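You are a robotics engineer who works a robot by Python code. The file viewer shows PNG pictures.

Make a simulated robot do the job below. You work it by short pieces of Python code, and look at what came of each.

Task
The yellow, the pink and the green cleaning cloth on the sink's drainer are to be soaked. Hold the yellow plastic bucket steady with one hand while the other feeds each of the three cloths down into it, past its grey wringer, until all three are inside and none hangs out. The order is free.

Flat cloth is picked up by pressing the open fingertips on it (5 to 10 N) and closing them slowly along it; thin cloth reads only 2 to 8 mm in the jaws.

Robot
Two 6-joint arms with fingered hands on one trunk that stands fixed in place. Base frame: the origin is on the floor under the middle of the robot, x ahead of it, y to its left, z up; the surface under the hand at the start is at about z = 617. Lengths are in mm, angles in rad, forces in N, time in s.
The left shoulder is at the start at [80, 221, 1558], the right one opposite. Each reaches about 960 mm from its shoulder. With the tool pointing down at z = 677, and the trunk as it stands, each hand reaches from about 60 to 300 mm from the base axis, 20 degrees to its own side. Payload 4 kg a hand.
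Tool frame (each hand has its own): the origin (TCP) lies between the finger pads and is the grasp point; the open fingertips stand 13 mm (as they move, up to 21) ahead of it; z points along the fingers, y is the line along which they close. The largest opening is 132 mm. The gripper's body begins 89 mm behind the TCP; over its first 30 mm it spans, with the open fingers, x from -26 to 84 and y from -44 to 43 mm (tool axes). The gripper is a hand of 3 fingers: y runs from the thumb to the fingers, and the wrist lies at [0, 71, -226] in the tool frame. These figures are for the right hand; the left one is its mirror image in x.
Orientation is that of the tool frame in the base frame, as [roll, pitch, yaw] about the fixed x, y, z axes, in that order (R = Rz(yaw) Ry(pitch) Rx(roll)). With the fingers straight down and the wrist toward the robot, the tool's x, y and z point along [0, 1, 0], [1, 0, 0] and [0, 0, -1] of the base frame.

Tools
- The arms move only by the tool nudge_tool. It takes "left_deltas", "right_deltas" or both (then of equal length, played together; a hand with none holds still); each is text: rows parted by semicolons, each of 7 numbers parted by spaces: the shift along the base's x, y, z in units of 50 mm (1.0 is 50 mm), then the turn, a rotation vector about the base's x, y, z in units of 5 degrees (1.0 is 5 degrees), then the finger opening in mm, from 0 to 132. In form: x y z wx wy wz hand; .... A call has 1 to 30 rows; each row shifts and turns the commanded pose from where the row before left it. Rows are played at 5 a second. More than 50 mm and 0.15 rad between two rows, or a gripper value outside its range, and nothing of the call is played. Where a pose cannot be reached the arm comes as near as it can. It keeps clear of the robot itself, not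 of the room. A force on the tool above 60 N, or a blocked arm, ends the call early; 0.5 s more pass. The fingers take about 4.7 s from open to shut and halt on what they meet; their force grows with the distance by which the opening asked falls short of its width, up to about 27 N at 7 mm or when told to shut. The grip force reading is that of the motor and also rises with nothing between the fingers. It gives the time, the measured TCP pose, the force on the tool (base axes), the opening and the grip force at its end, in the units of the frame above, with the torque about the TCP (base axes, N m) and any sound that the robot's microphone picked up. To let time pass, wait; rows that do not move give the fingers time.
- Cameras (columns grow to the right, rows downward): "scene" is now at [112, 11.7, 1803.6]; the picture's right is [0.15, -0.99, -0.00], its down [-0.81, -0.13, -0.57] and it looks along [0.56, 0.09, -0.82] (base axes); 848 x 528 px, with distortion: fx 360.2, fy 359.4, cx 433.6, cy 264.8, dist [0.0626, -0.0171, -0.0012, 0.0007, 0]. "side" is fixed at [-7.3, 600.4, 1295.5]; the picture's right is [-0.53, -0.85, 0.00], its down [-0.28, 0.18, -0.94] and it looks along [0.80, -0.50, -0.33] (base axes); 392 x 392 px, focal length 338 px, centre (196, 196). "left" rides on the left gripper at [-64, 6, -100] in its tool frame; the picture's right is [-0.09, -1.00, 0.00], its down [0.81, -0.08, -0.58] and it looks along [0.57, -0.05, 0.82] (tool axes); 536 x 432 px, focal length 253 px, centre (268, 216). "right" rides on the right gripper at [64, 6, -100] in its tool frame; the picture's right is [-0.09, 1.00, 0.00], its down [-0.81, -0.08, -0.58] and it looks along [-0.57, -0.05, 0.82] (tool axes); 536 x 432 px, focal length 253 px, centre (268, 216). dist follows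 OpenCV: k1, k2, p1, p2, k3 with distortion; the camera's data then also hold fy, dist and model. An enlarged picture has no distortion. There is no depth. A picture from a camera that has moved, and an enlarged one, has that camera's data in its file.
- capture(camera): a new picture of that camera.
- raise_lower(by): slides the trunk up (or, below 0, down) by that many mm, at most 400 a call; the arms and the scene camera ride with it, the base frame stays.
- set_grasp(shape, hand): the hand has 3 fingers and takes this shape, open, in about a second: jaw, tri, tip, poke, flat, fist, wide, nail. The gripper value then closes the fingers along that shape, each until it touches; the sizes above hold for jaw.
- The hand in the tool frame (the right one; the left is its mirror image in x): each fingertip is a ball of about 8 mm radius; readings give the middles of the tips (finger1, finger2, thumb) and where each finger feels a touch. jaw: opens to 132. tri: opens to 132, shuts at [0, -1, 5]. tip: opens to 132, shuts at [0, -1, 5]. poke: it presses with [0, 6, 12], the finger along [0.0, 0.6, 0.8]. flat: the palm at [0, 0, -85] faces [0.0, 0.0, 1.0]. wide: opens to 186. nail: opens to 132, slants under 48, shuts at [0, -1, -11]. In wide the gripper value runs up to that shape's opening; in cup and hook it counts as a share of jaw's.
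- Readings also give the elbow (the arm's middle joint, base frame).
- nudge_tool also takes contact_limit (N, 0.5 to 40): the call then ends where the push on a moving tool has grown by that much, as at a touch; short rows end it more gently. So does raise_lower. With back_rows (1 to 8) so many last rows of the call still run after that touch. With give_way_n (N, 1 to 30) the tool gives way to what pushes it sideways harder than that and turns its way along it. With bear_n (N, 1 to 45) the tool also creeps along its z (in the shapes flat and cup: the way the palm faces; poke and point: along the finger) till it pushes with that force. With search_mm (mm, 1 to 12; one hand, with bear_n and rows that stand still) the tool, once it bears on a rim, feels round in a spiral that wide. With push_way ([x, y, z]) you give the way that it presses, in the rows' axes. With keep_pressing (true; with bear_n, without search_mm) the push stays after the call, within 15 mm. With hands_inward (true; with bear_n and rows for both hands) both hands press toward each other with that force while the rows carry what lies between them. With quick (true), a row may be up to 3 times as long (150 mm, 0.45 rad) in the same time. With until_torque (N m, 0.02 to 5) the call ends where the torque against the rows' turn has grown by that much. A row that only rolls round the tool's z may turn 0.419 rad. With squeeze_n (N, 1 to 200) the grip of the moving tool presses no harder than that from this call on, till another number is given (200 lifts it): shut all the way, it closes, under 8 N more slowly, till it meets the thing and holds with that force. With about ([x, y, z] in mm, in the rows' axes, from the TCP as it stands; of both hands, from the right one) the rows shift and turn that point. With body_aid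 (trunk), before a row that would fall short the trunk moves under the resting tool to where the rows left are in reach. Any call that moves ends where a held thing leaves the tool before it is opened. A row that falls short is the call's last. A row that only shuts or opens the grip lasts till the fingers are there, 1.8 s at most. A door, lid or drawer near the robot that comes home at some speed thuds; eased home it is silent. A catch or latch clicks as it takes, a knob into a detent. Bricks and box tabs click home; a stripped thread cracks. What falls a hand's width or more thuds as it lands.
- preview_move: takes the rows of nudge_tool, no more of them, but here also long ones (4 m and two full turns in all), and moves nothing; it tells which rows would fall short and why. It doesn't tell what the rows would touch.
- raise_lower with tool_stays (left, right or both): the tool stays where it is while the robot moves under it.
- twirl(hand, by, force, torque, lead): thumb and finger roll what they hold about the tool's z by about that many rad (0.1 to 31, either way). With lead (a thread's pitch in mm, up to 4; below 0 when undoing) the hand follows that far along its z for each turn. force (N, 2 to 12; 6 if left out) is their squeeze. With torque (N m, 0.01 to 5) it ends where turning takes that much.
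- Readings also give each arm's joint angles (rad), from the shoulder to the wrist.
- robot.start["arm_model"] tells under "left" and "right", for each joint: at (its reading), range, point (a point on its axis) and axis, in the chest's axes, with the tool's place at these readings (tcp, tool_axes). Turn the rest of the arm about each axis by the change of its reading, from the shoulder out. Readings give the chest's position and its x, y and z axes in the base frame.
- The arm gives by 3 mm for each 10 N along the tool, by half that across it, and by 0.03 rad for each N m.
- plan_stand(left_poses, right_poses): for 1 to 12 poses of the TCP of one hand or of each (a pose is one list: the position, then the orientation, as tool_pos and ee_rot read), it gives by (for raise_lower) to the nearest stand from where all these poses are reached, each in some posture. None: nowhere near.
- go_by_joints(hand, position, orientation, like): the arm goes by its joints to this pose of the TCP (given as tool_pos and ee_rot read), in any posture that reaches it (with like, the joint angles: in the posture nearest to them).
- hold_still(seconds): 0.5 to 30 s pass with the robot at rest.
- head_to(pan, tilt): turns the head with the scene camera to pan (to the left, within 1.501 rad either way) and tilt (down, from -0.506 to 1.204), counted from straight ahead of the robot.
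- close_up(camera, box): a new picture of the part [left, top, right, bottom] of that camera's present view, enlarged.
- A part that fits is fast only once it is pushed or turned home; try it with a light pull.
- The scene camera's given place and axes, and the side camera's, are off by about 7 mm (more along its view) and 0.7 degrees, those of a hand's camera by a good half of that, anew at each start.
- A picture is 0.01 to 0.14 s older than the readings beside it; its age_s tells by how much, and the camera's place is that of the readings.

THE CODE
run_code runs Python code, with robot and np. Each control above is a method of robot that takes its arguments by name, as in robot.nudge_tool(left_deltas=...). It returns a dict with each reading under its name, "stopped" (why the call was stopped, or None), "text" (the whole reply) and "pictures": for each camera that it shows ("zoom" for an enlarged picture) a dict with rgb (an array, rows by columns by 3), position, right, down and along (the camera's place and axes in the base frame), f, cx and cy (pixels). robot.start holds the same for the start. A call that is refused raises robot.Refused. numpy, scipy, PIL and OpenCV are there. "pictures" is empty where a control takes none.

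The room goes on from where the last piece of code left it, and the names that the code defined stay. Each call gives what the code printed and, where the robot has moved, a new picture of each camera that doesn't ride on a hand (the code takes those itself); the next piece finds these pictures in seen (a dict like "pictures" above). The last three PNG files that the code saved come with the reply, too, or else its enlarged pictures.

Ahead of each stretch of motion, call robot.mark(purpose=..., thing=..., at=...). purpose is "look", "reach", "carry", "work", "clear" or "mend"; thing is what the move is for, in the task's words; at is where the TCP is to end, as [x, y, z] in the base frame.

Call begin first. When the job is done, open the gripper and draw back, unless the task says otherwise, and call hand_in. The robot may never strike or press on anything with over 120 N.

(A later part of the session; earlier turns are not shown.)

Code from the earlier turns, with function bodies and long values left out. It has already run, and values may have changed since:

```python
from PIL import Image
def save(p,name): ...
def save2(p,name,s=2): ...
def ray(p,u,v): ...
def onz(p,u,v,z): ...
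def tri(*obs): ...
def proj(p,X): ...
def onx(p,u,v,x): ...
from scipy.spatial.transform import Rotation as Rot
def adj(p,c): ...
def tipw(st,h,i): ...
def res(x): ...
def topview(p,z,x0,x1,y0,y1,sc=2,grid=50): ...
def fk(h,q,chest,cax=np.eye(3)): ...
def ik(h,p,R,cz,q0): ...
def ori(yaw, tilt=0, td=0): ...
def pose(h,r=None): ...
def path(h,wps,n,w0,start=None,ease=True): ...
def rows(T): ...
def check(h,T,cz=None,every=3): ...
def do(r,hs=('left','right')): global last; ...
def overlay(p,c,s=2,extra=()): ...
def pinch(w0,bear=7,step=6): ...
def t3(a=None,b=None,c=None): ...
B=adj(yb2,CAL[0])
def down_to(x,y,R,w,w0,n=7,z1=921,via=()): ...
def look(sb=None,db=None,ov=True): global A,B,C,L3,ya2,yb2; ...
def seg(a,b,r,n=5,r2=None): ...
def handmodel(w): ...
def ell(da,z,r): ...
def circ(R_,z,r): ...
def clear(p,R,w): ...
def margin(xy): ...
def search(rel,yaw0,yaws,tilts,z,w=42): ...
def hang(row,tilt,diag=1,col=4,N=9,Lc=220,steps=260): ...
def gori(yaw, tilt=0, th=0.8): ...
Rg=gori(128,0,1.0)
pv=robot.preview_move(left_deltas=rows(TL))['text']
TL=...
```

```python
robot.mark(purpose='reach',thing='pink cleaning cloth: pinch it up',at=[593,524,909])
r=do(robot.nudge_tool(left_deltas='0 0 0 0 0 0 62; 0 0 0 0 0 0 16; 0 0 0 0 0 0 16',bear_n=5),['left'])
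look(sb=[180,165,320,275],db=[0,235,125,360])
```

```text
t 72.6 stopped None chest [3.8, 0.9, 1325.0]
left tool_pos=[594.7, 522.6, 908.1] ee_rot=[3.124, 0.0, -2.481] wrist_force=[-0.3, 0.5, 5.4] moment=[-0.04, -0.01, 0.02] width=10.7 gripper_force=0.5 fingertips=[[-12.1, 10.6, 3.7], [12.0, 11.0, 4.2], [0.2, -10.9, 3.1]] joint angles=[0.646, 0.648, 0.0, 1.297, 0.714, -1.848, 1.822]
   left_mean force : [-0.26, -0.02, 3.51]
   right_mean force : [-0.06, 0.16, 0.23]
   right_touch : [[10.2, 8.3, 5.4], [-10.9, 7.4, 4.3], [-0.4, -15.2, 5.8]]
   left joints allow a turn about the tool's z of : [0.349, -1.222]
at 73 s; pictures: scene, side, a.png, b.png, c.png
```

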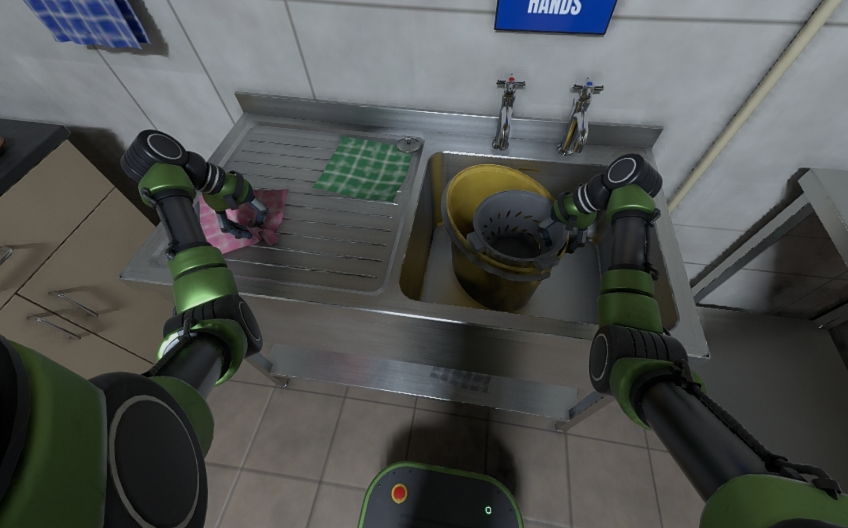

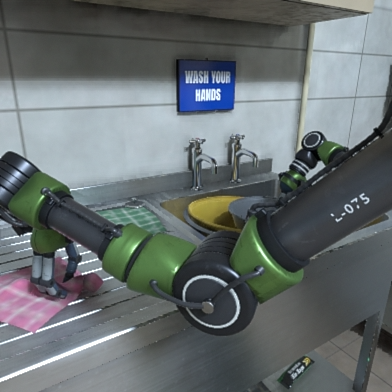

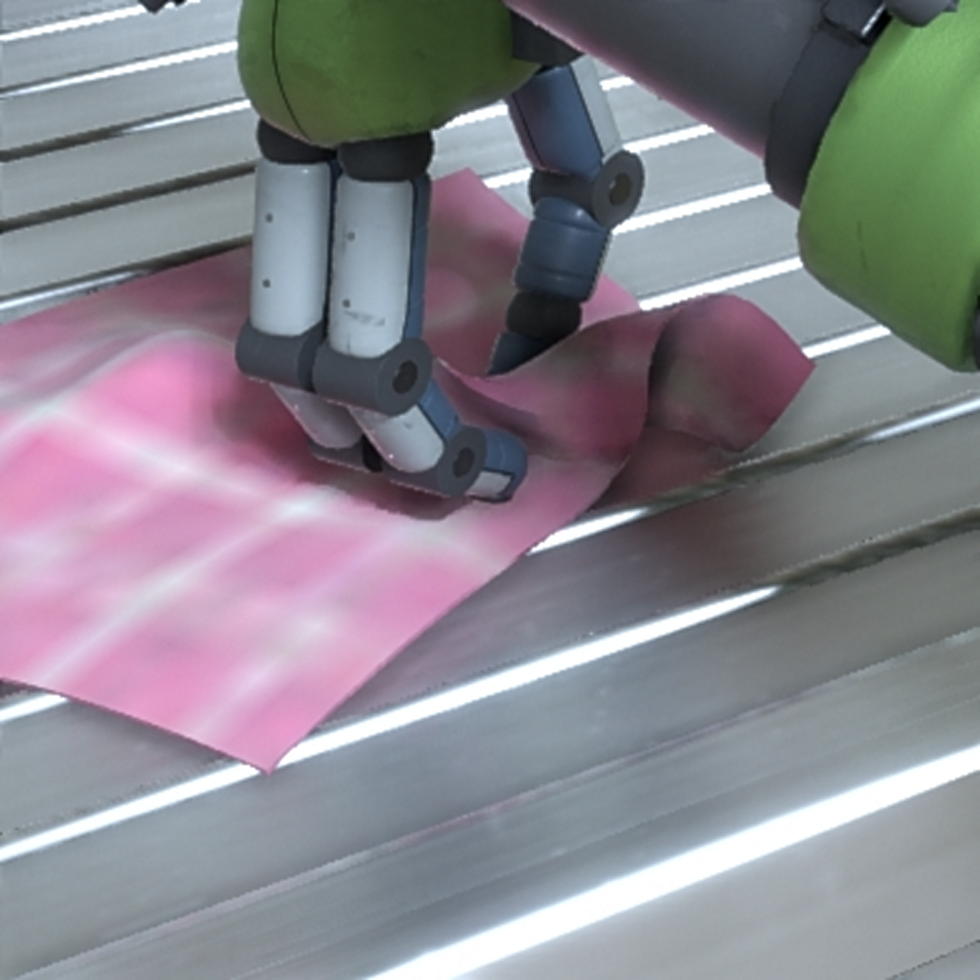

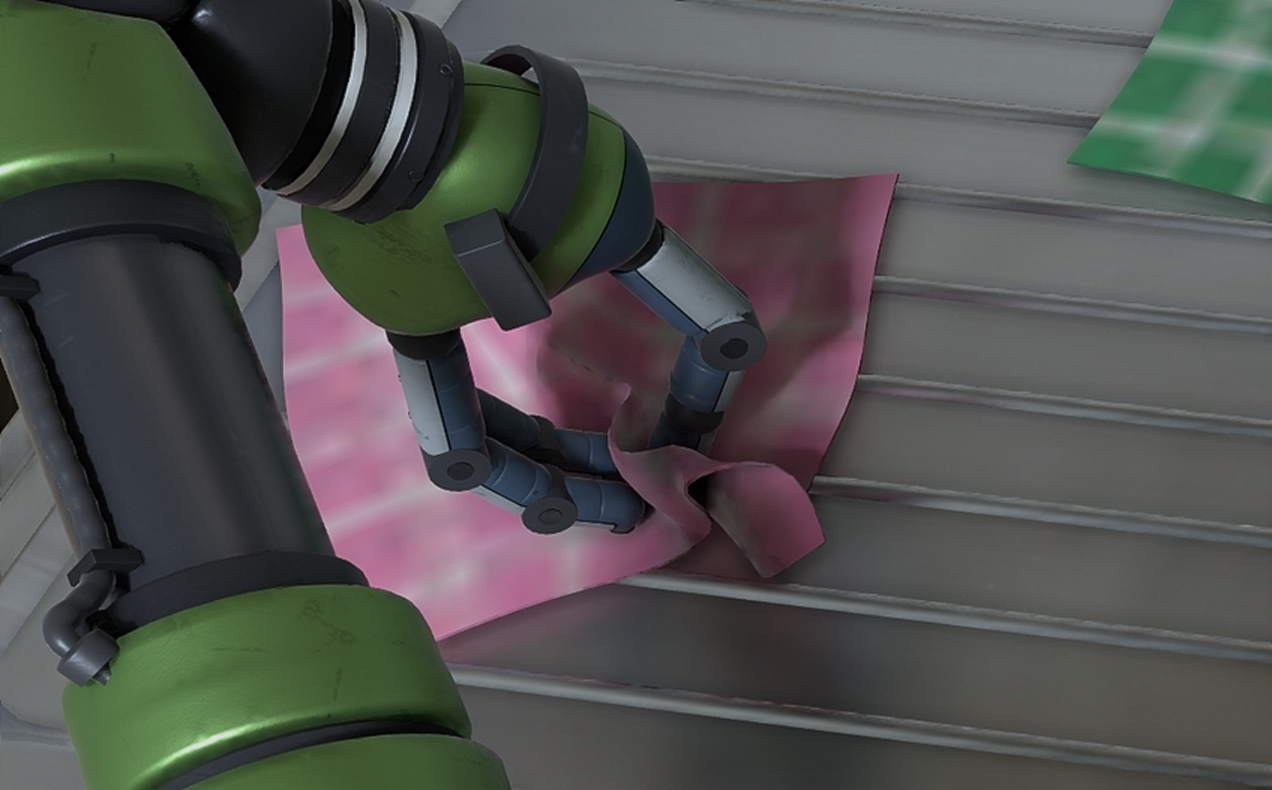

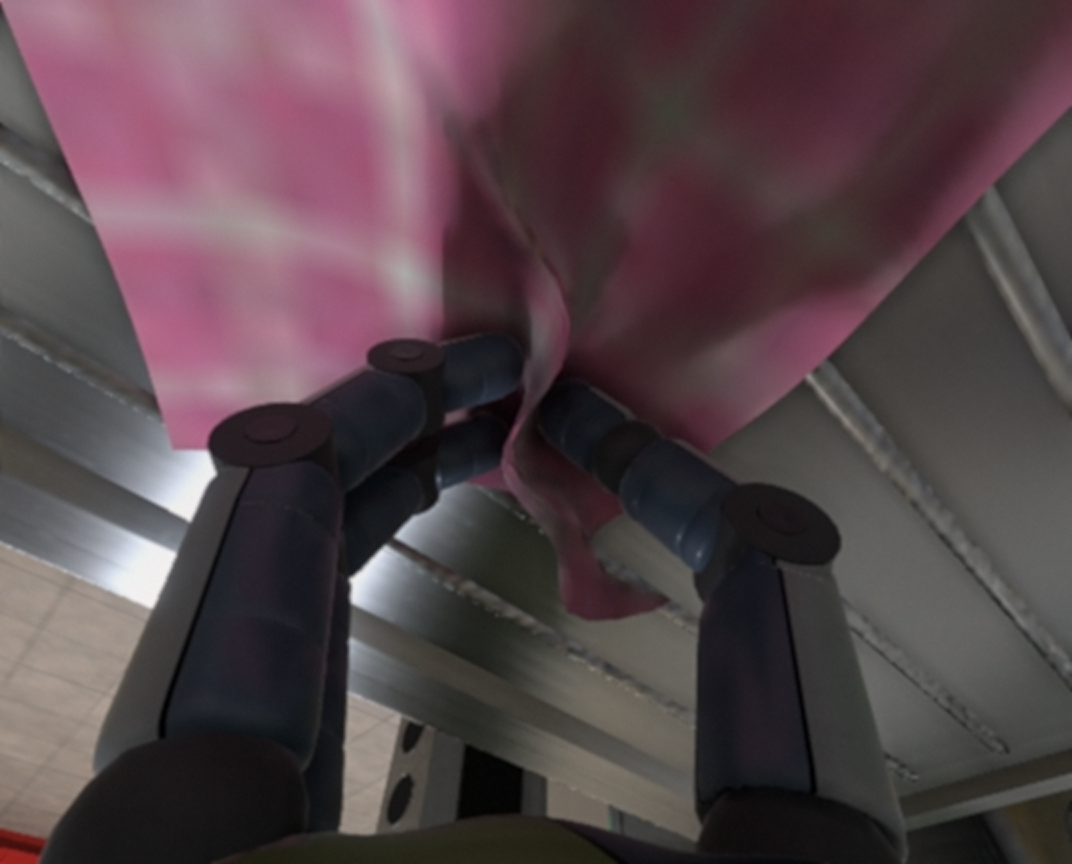

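```python
r=do(robot.nudge_tool(left_deltas='0 0 0 0 0 0 0; 0 0 0 0 0 0 0',squeeze_n=12),['left'])
look(sb=[180,165,320,275],db=[0,235,125,360]);print(r['right_gripper_force'],r['right_width'])
```

```text
t 73.6 stopped None chest [4.0, 1.1, 1325.0]
left tool_pos=[592.7, 522.1, 907.7] ee_rot=[3.122, -0.001, -2.483] wrist_force=[0.6, 0.9, 4.7] moment=[0.03, 0.03, -0.01] width=8.7 gripper_force=12.0 fingertips=[[-12.0, 6.9, 3.2], [12.1, 8.8, 2.6], [0.4, -9.3, 2.3]] joint angles=[0.646, 0.646, 0.0, 1.297, 0.714, -1.847, 1.822]
   left_mean force : [-0.01, 0.04, 4.89]
   right_mean force : [0.14, 0.82, -0.13]
   right_touch : [[10.0, 8.4, 5.6], [-10.8, 6.5, 5.4], [0.0, -15.7, 5.7]]
   left joints allow a turn about the tool's z of : [0.349, -1.222]
13.8 18.8
at 74 s; pictures: scene, side, a.png, b.png, c.png
```

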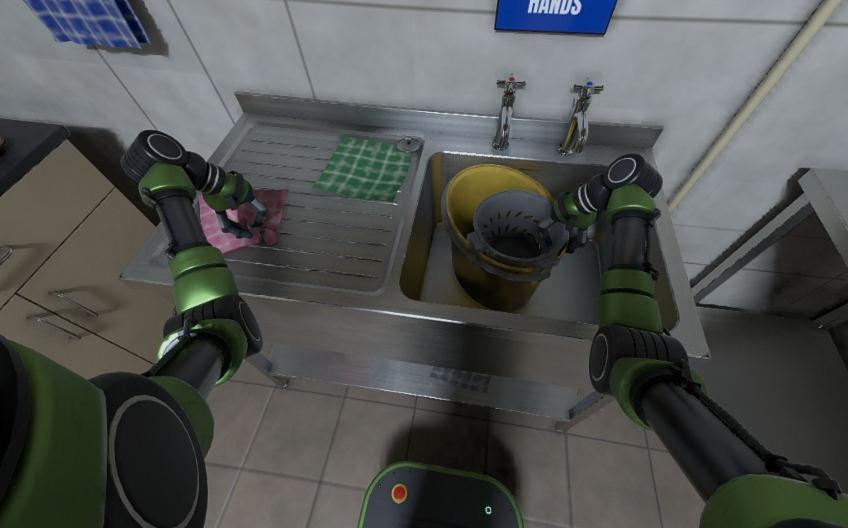

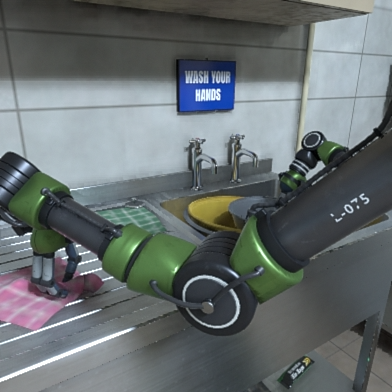

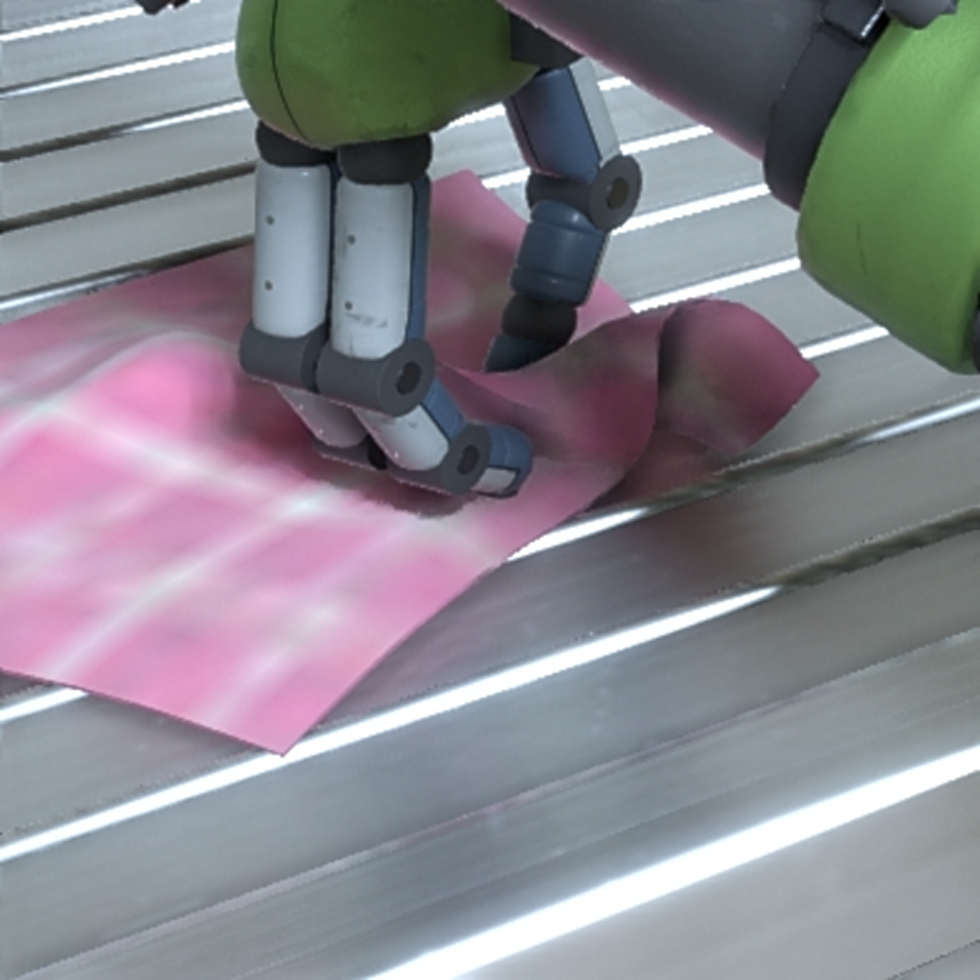

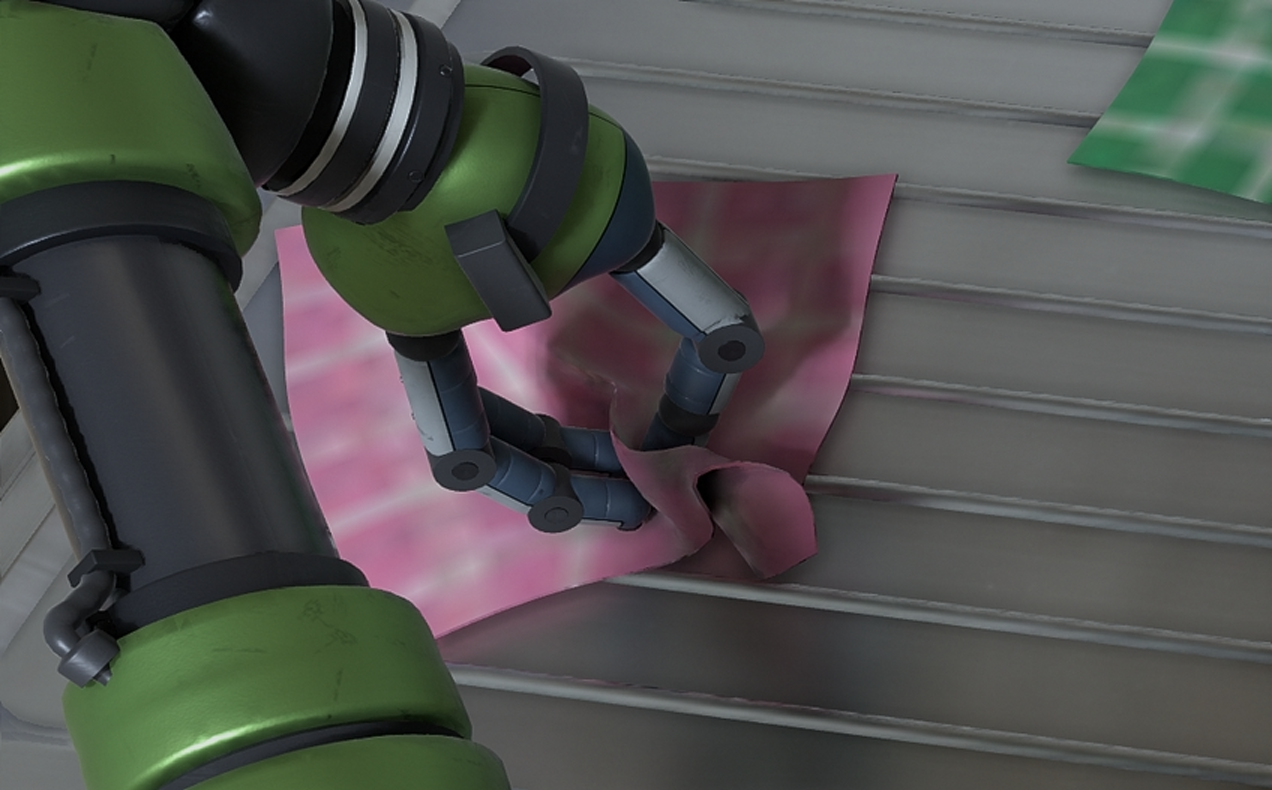

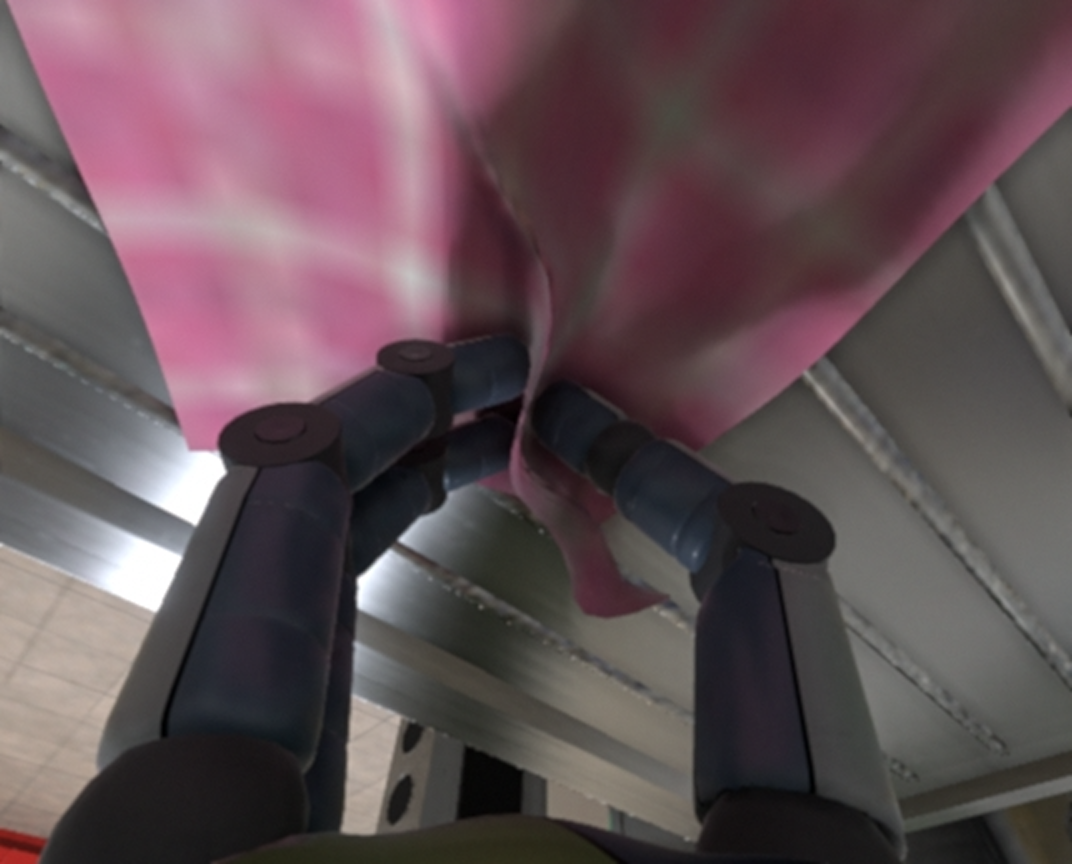

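```python
TL=path('left',[([606,520,985],ori(127,2),0),([650,440,1095],ori(122,10),0),([725,240,1135],ori(108,18,-5),0)],22,0)
check('left',TL,every=3)
pv=robot.preview_move(left_deltas=rows(TL))['text'];print(pv)
if pv.startswith('every row'):
    robot.mark(purpose='carry',thing='pink cleaning cloth',at=[826,13,880])
    r=do(robot.nudge_tool(left_deltas=rows(TL)),['left'])
    look()
```

```text
0 [593. 522. 908.] [ 0.64  0.66  0.    1.28  0.71 -1.84  1.82] 0.0 elbow [ 286.  375. 1048.] wrist [ 552.  575. 1135.]
3 [598. 522. 944.] [ 0.64  0.69  0.    1.32  0.74 -1.89  1.87] 0.0 elbow [ 293.  381. 1057.] wrist [ 553.  576. 1169.]
6 [ 612.  515. 1008.] [ 0.63  0.76  0.    1.38  0.8  -1.95  1.95] 0.0 elbow [ 310.  389. 1077.] wrist [ 557.  572. 1231.]
9 [ 634.  475. 1069.] [ 0.57  0.81  0.    1.49  0.86 -1.98  2.04] 0.0 elbow [ 329.  381. 1090.] wrist [ 565.  534. 1288.]
12 [ 657.  425. 1101.] [ 0.49  0.83  0.    1.55  0.88 -1.97  2.09] 0.0 elbow [ 345.  362. 1096.] wrist [ 578.  486. 1316.]
15 [ 680.  369. 1120.] [ 0.39  0.84  0.    1.58  0.87 -1.94  2.11] 0.0 elbow [ 360.  336. 1099.] wrist [ 595.  433. 1331.]
18 [ 704.  303. 1132.] [ 0.28  0.85  0.    1.59  0.84 -1.9   2.1 ] 0.0 elbow [ 374.  303. 1103.] wrist [ 615.  372. 1339.]
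21 [ 723.  247. 1135.] [ 0.18  0.86  0.    1.56  0.81 -1.87  2.08] 0.0 elbow [ 384.  275. 1108.] wrist [ 633.  319. 1341.]
22 [ 725.  240. 1135.] [ 0.17  0.87  0.    1.56  0.81 -1.86  2.08] 0.0 elbow [ 385.  271. 1108.] wrist [ 635.  313. 1341.]
every row is in reach
left fingertips at the last pose, as now bent (base frame): [[735.0, 251.0, 1133.0], [713.0, 246.0, 1126.0], [729.0, 232.0, 1132.0]]
t 78.6 stopped None chest [5.8, 0.6, 1324.6]
left tool_pos=[726.1, 242.0, 1132.6] ee_rot=[-3.009, 0.287, -2.806] wrist_force=[-0.1, -1.2, -0.2] moment=[0.0, -0.05, -0.06] width=6.0 gripper_force=12.5 fingertips=[[-12.1, 7.9, 3.7], [12.1, 7.4, 4.4], [0.4, -7.5, 1.7]] joint angles=[0.169, 0.852, 0.0, 1.58, 0.813, -1.859, 2.087]
   right_touch : [[9.8, 8.0, 4.8], [-10.3, 6.6, 4.2], [-0.2, -15.5, 6.1]]
   left joints allow a turn about the tool's z of : [0.175, -1.047]
at 79 s; pictures: scene, side, a.png, b.png, c.png
```

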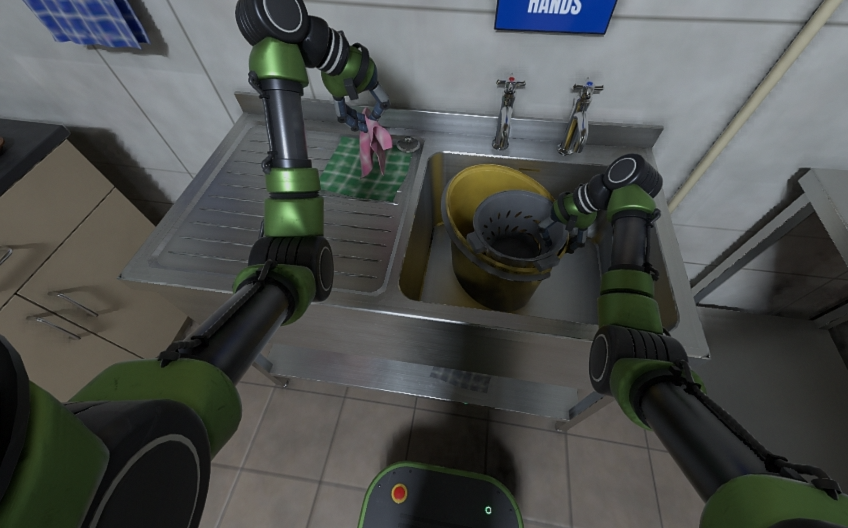

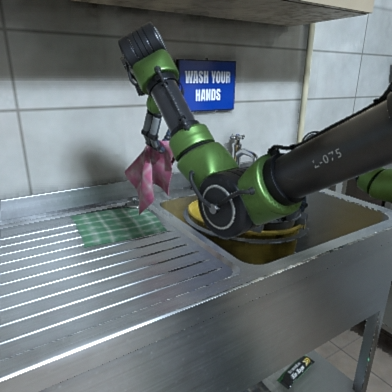

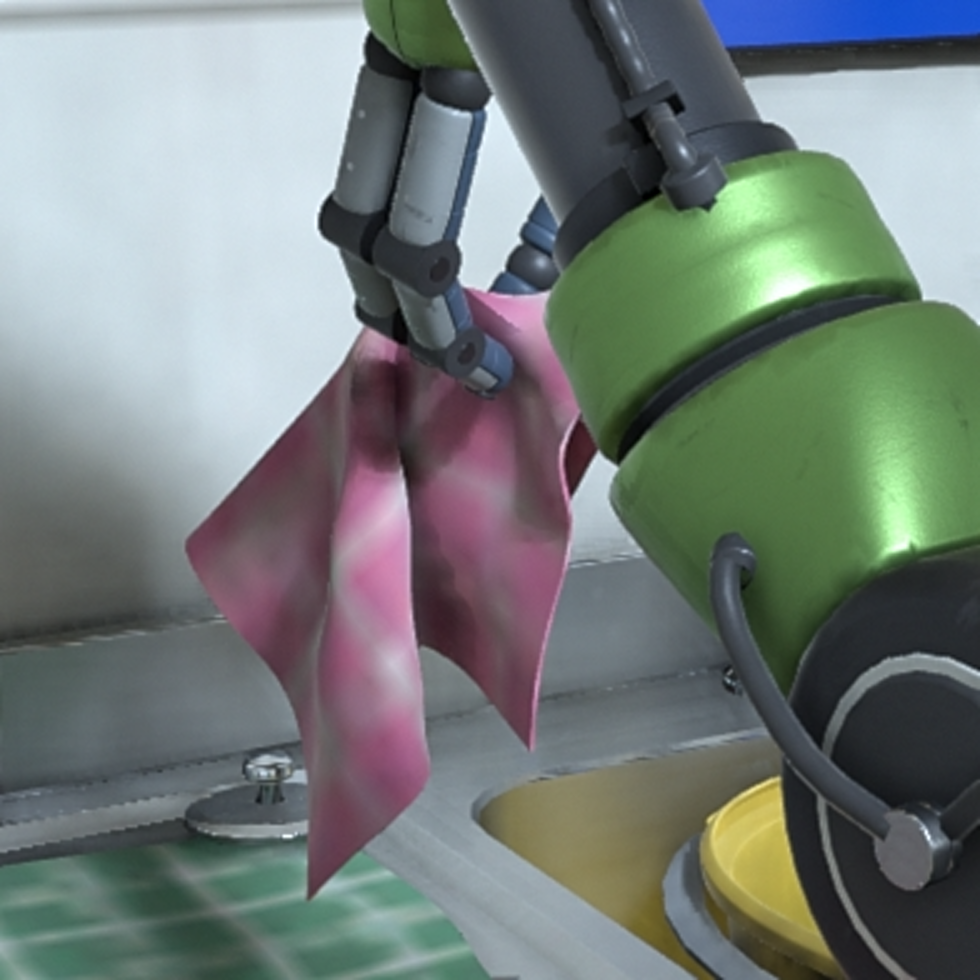

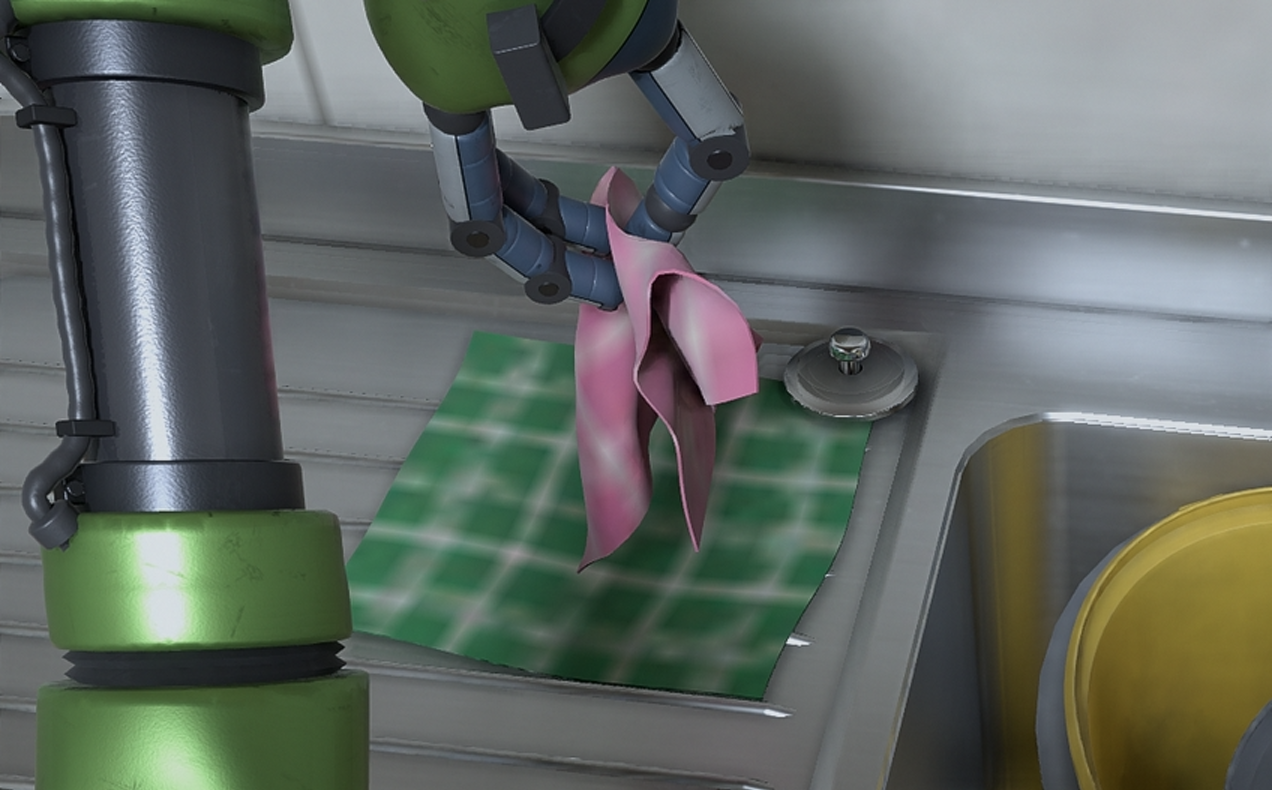

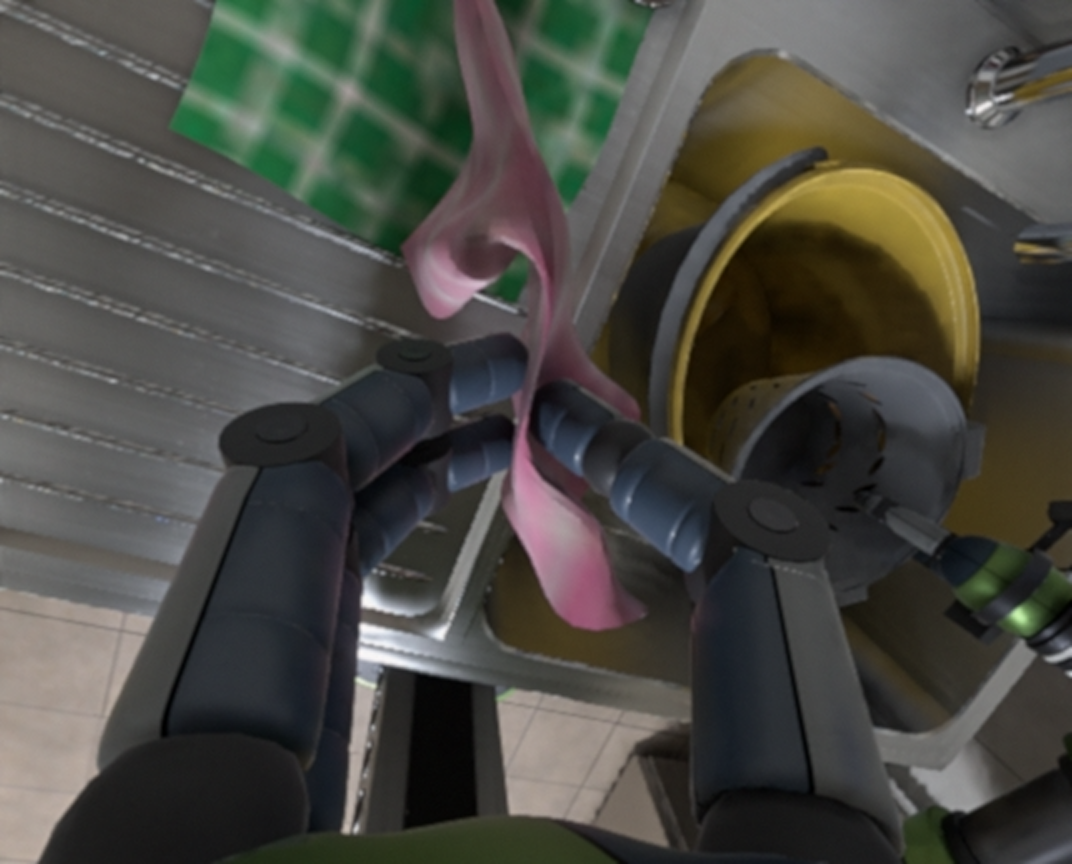

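```python
p,R=pose('left')
F={'low':t3((309,900),(578,572),(402,248)),'c2':t3((532,751),(697,551)),'far ridge':t3((186,545),None,(468,-20)),'c3':t3(None,(760,340),(638,418)),'near':t3(None,(757,392),(646,612)),'bump':t3((430,775),None,(440,318)),'top':t3(None,(690,272),(580,627))}
for k,v in F.items(): print(k,v,(v[0]-p).round())
rel=np.array([v[0]-p for v in F.values()])
search(rel,108,(60,70,80,90),(18,24),890,w=34)
look()
```

```text
low (array([749.3, 295.6, 955.5]), [0.5, 0.6, 0.1]) [  23.   54. -177.]
c2 (array([ 719.8,  230.7, 1002.2]), [0.3, 0.3]) [  -6.  -11. -130.]
far ridge (array([ 836.5,  294.2, 1049.4]), [2.0, 2.0]) [110.  52. -83.]
c3 (array([ 730.6,  197.6, 1097.2]), [0.3, 0.3]) [  4. -44. -35.]
near (array([ 675.2,  180.9, 1121. ]), [3.8, 3.8]) [-51. -61. -12.]
bump (array([726.2, 264.4, 998.2]), [1.6, 1.6]) [   0.   22. -134.]
top (array([ 687.9,  210. , 1151.7]), [3.6, 3.6]) [-38. -32.  19.]
60 18 (3.0, 4.0, 810, 34, {'rim': 6, 'wringer': 7, 'tap': 37}) [-0.16  1.18  0.    0.21  0.66 -1.37  0.97] 10.4
60 24 (1.0, 4.0, 810, 34, {'rim': 6, 'wringer': 4, 'tap': 48}) [-0.16  1.05  0.    0.45  0.66 -1.41  0.99] 0.0
70 18 (1.4, 1.4, 802, 34, {'rim': 5, 'wringer': 5, 'tap': 48}) [-0.16  1.09  0.    0.37  0.71 -1.37  1.15] 0.0
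70 24 (0.0, 1.4, 802, 34, {'rim': 4, 'wringer': 3, 'tap': 59}) [-0.16  0.92  0.    0.7   0.7  -1.41  1.18] 0.0
80 18 (-3.0, -3.0, 790, 38, {'rim': 0, 'wringer': 4, 'tap': 66}) [-0.15  0.91  0.    0.73  0.72 -1.4   1.39] 0.0
80 24 (-4.0, -3.0, 790, 38, {'rim': -1, 'wringer': 3, 'tap': 77}) [-0.15  0.8   0.    0.9   0.73 -1.37  1.36] 0.0
90 18 (-14.6, -14.6, 790, 38, {'rim': -1, 'wringer': 8, 'tap': 76}) [-0.15  0.85  0.    0.83  0.72 -1.31  1.55] 0.0
90 24 (-14.6, -14.6, 790, 38, {'rim': -2, 'wringer': 7, 'tap': 86}) [-0.15  0.76  0.    0.97  0.74 -1.27  1.51] 0.0
at 80 s; pictures: a.png, b.png, c.png
```

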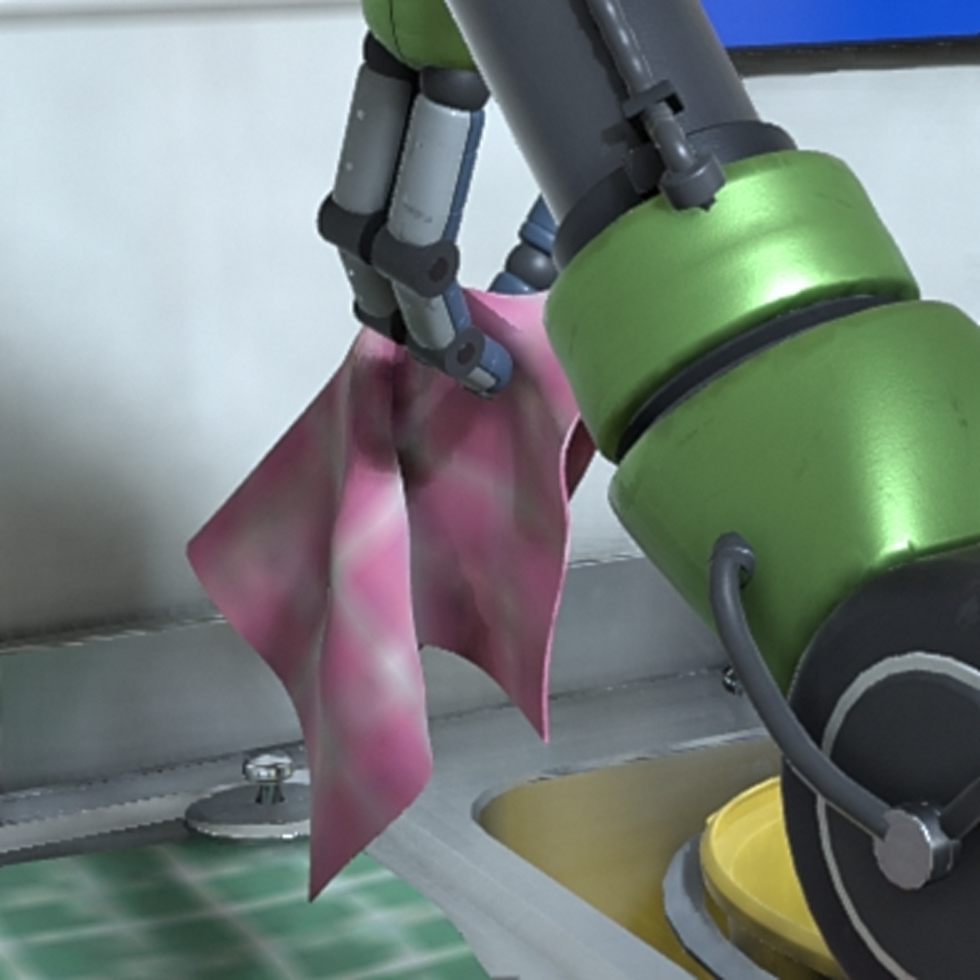

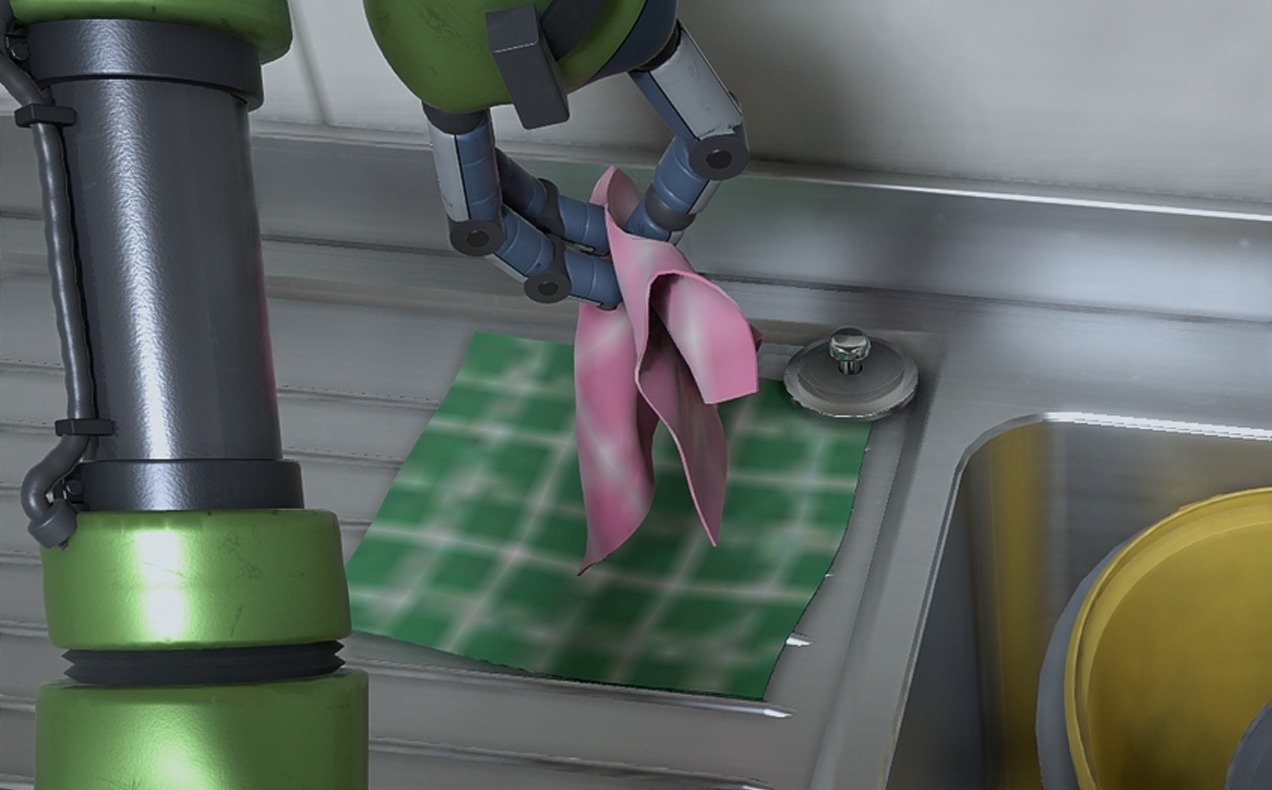

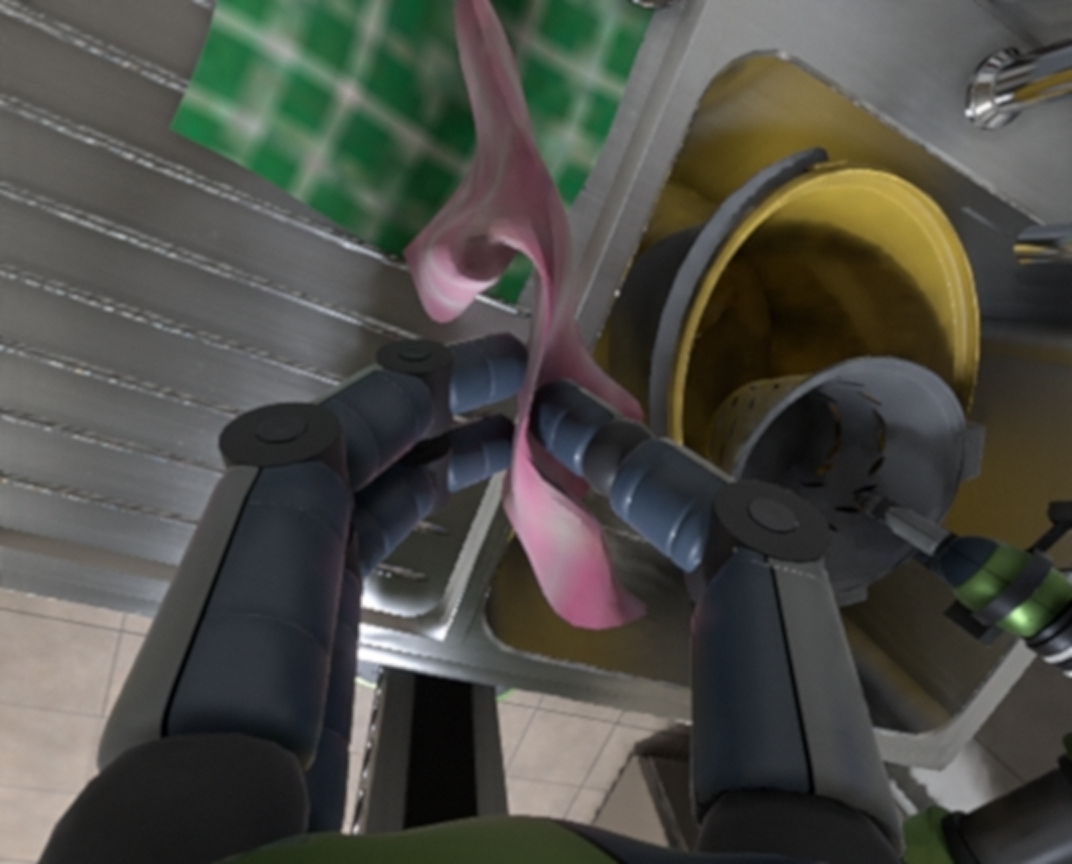

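```python
Q=Rot.from_euler('z',72-108,degrees=True).apply(rel)
for xy in ((792,22),(818,28)): print(xy,[round(margin(q[:2]+xy)) for q in Q])
for xyz in ((818,28,888),(822,26,888),(824,24,885)): print(xyz,clear(np.array(xyz),ori(74,24,-10),5),clear(np.array(xyz),ori(74,24,-10),32),ik('left',np.array(xyz,float),ori(74,24,-10),1325,[-.2,.9,0,.6,.8,-1,1.3])[:2])
TL=path('left',[([768,100,1122],ori(83,19,-8),0),([791,24,1085],ori(72,19,-10),0),([792,22,1020],ori(72,19,-10),0),([792,22,950],ori(72,19,-10),0)],22,0)
check('left',TL,every=4);print([min(clear(*t).values()) for t in TL])
pv=robot.preview_move(left_deltas=rows(TL))['text'];print(pv)
if pv.startswith('every row'):
    robot.mark(purpose='carry',thing='pink cleaning cloth: feed it past the wringer',at=[820,26,886])
    r=do(robot.nudge_tool(left_deltas=rows(TL)),['left'])
    look()
```

```text
(792, 22) [24, 26, 12, -8, -9, 40, 12]
(818, 28) [9, 45, -14, 13, 2, 32, 27]
(818, 28, 888) {'rim': 15, 'wringer': 14, 'tap': 46} {'rim': 7, 'wringer': 8, 'tap': 46} (array([-0.16 ,  1.002,  0.   ,  0.518,  0.733, -1.29 ,  1.172]), np.float64(4.996886716225243e-13))
(822, 26, 888) {'rim': 16, 'wringer': 15, 'tap': 42} {'rim': 8, 'wringer': 9, 'tap': 42} (array([-0.162,  1.045,  0.   ,  0.433,  0.741, -1.257,  1.144]), np.float64(2.410285643524354e-13))
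(824, 24, 885) {'rim': 17, 'wringer': 12, 'tap': 39} {'rim': 8, 'wringer': 7, 'tap': 39} (array([-0.164,  1.091,  0.   ,  0.331,  0.754, -1.214,  1.105]), np.float64(1.0330417226548396e-12))
0 [ 726.  242. 1133.] [ 0.17  0.87  0.    1.55  0.81 -1.85  2.08] 0.0 elbow [ 384.  273. 1107.] wrist [ 636.  316. 1338.]
4 [ 740.  194. 1131.] [ 0.09  0.9   0.    1.47  0.8  -1.87  1.98] 0.0 elbow [ 396.  248. 1119.] wrist [ 659.  271. 1339.]
8 [ 762.  120. 1125.] [-0.03  0.97  0.    1.31  0.77 -1.87  1.81] 0.0 elbow [ 410.  209. 1143.] wrist [ 695.  200. 1337.]
12 [ 786.   40. 1103.] [-0.15  1.07  0.    1.03  0.72 -1.81  1.61] 0.0 elbow [ 423.  168. 1176.] wrist [ 732.  120. 1318.]
16 [ 792.   22. 1039.] [-0.18  1.03  0.    0.93  0.7  -1.7   1.5 ] 0.0 elbow [ 415.  160. 1162.] wrist [ 741.  102. 1256.]
20 [792.  22. 965.] [-0.18  0.97  0.    0.83  0.69 -1.58  1.4 ] 0.0 elbow [ 405.  162. 1141.] wrist [ 741.  102. 1181.]
22 [792.  22. 950.] [-0.18  0.96  0.    0.8   0.69 -1.55  1.38] 0.0 elbow [ 403.  162. 1139.] wrist [ 741.  102. 1167.]
[281, 278, 273, 265, 256, 247, 234, 218, 202, 186, 168, 149, 128, 112, 103, 94, 86, 82, 82, 65, 52, 44, 40]
every row is in reach
left fingertips at the last pose, as now bent (base frame): [[806.0, 25.0, 951.0], [784.0, 32.0, 943.0], [790.0, 13.0, 948.0]]
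t 85.4 stopped None chest [5.3, -0.8, 1323.5]
left tool_pos=[792.7, 22.1, 951.0] ee_rot=[3.09, 0.33, 2.825] wrist_force=[0.5, -0.3, -0.1] moment=[-0.02, -0.02, -0.03] width=6.0 gripper_force=11.2 fingertips=[[-12.1, 7.9, 3.7], [12.1, 7.4, 4.4], [0.4, -7.5, 1.7]] joint angles=[-0.182, 0.937, 0.0, 0.85, 0.682, -1.56, 1.396]
   right_touch : [[10.0, 8.2, 4.9], [-10.8, 5.7, 5.4], [0.3, -15.7, 5.5]]
   left joints allow a turn about the tool's z of : [0.524, -1.396]
at 86 s; pictures: scene, side, a.png, b.png, c.png
```

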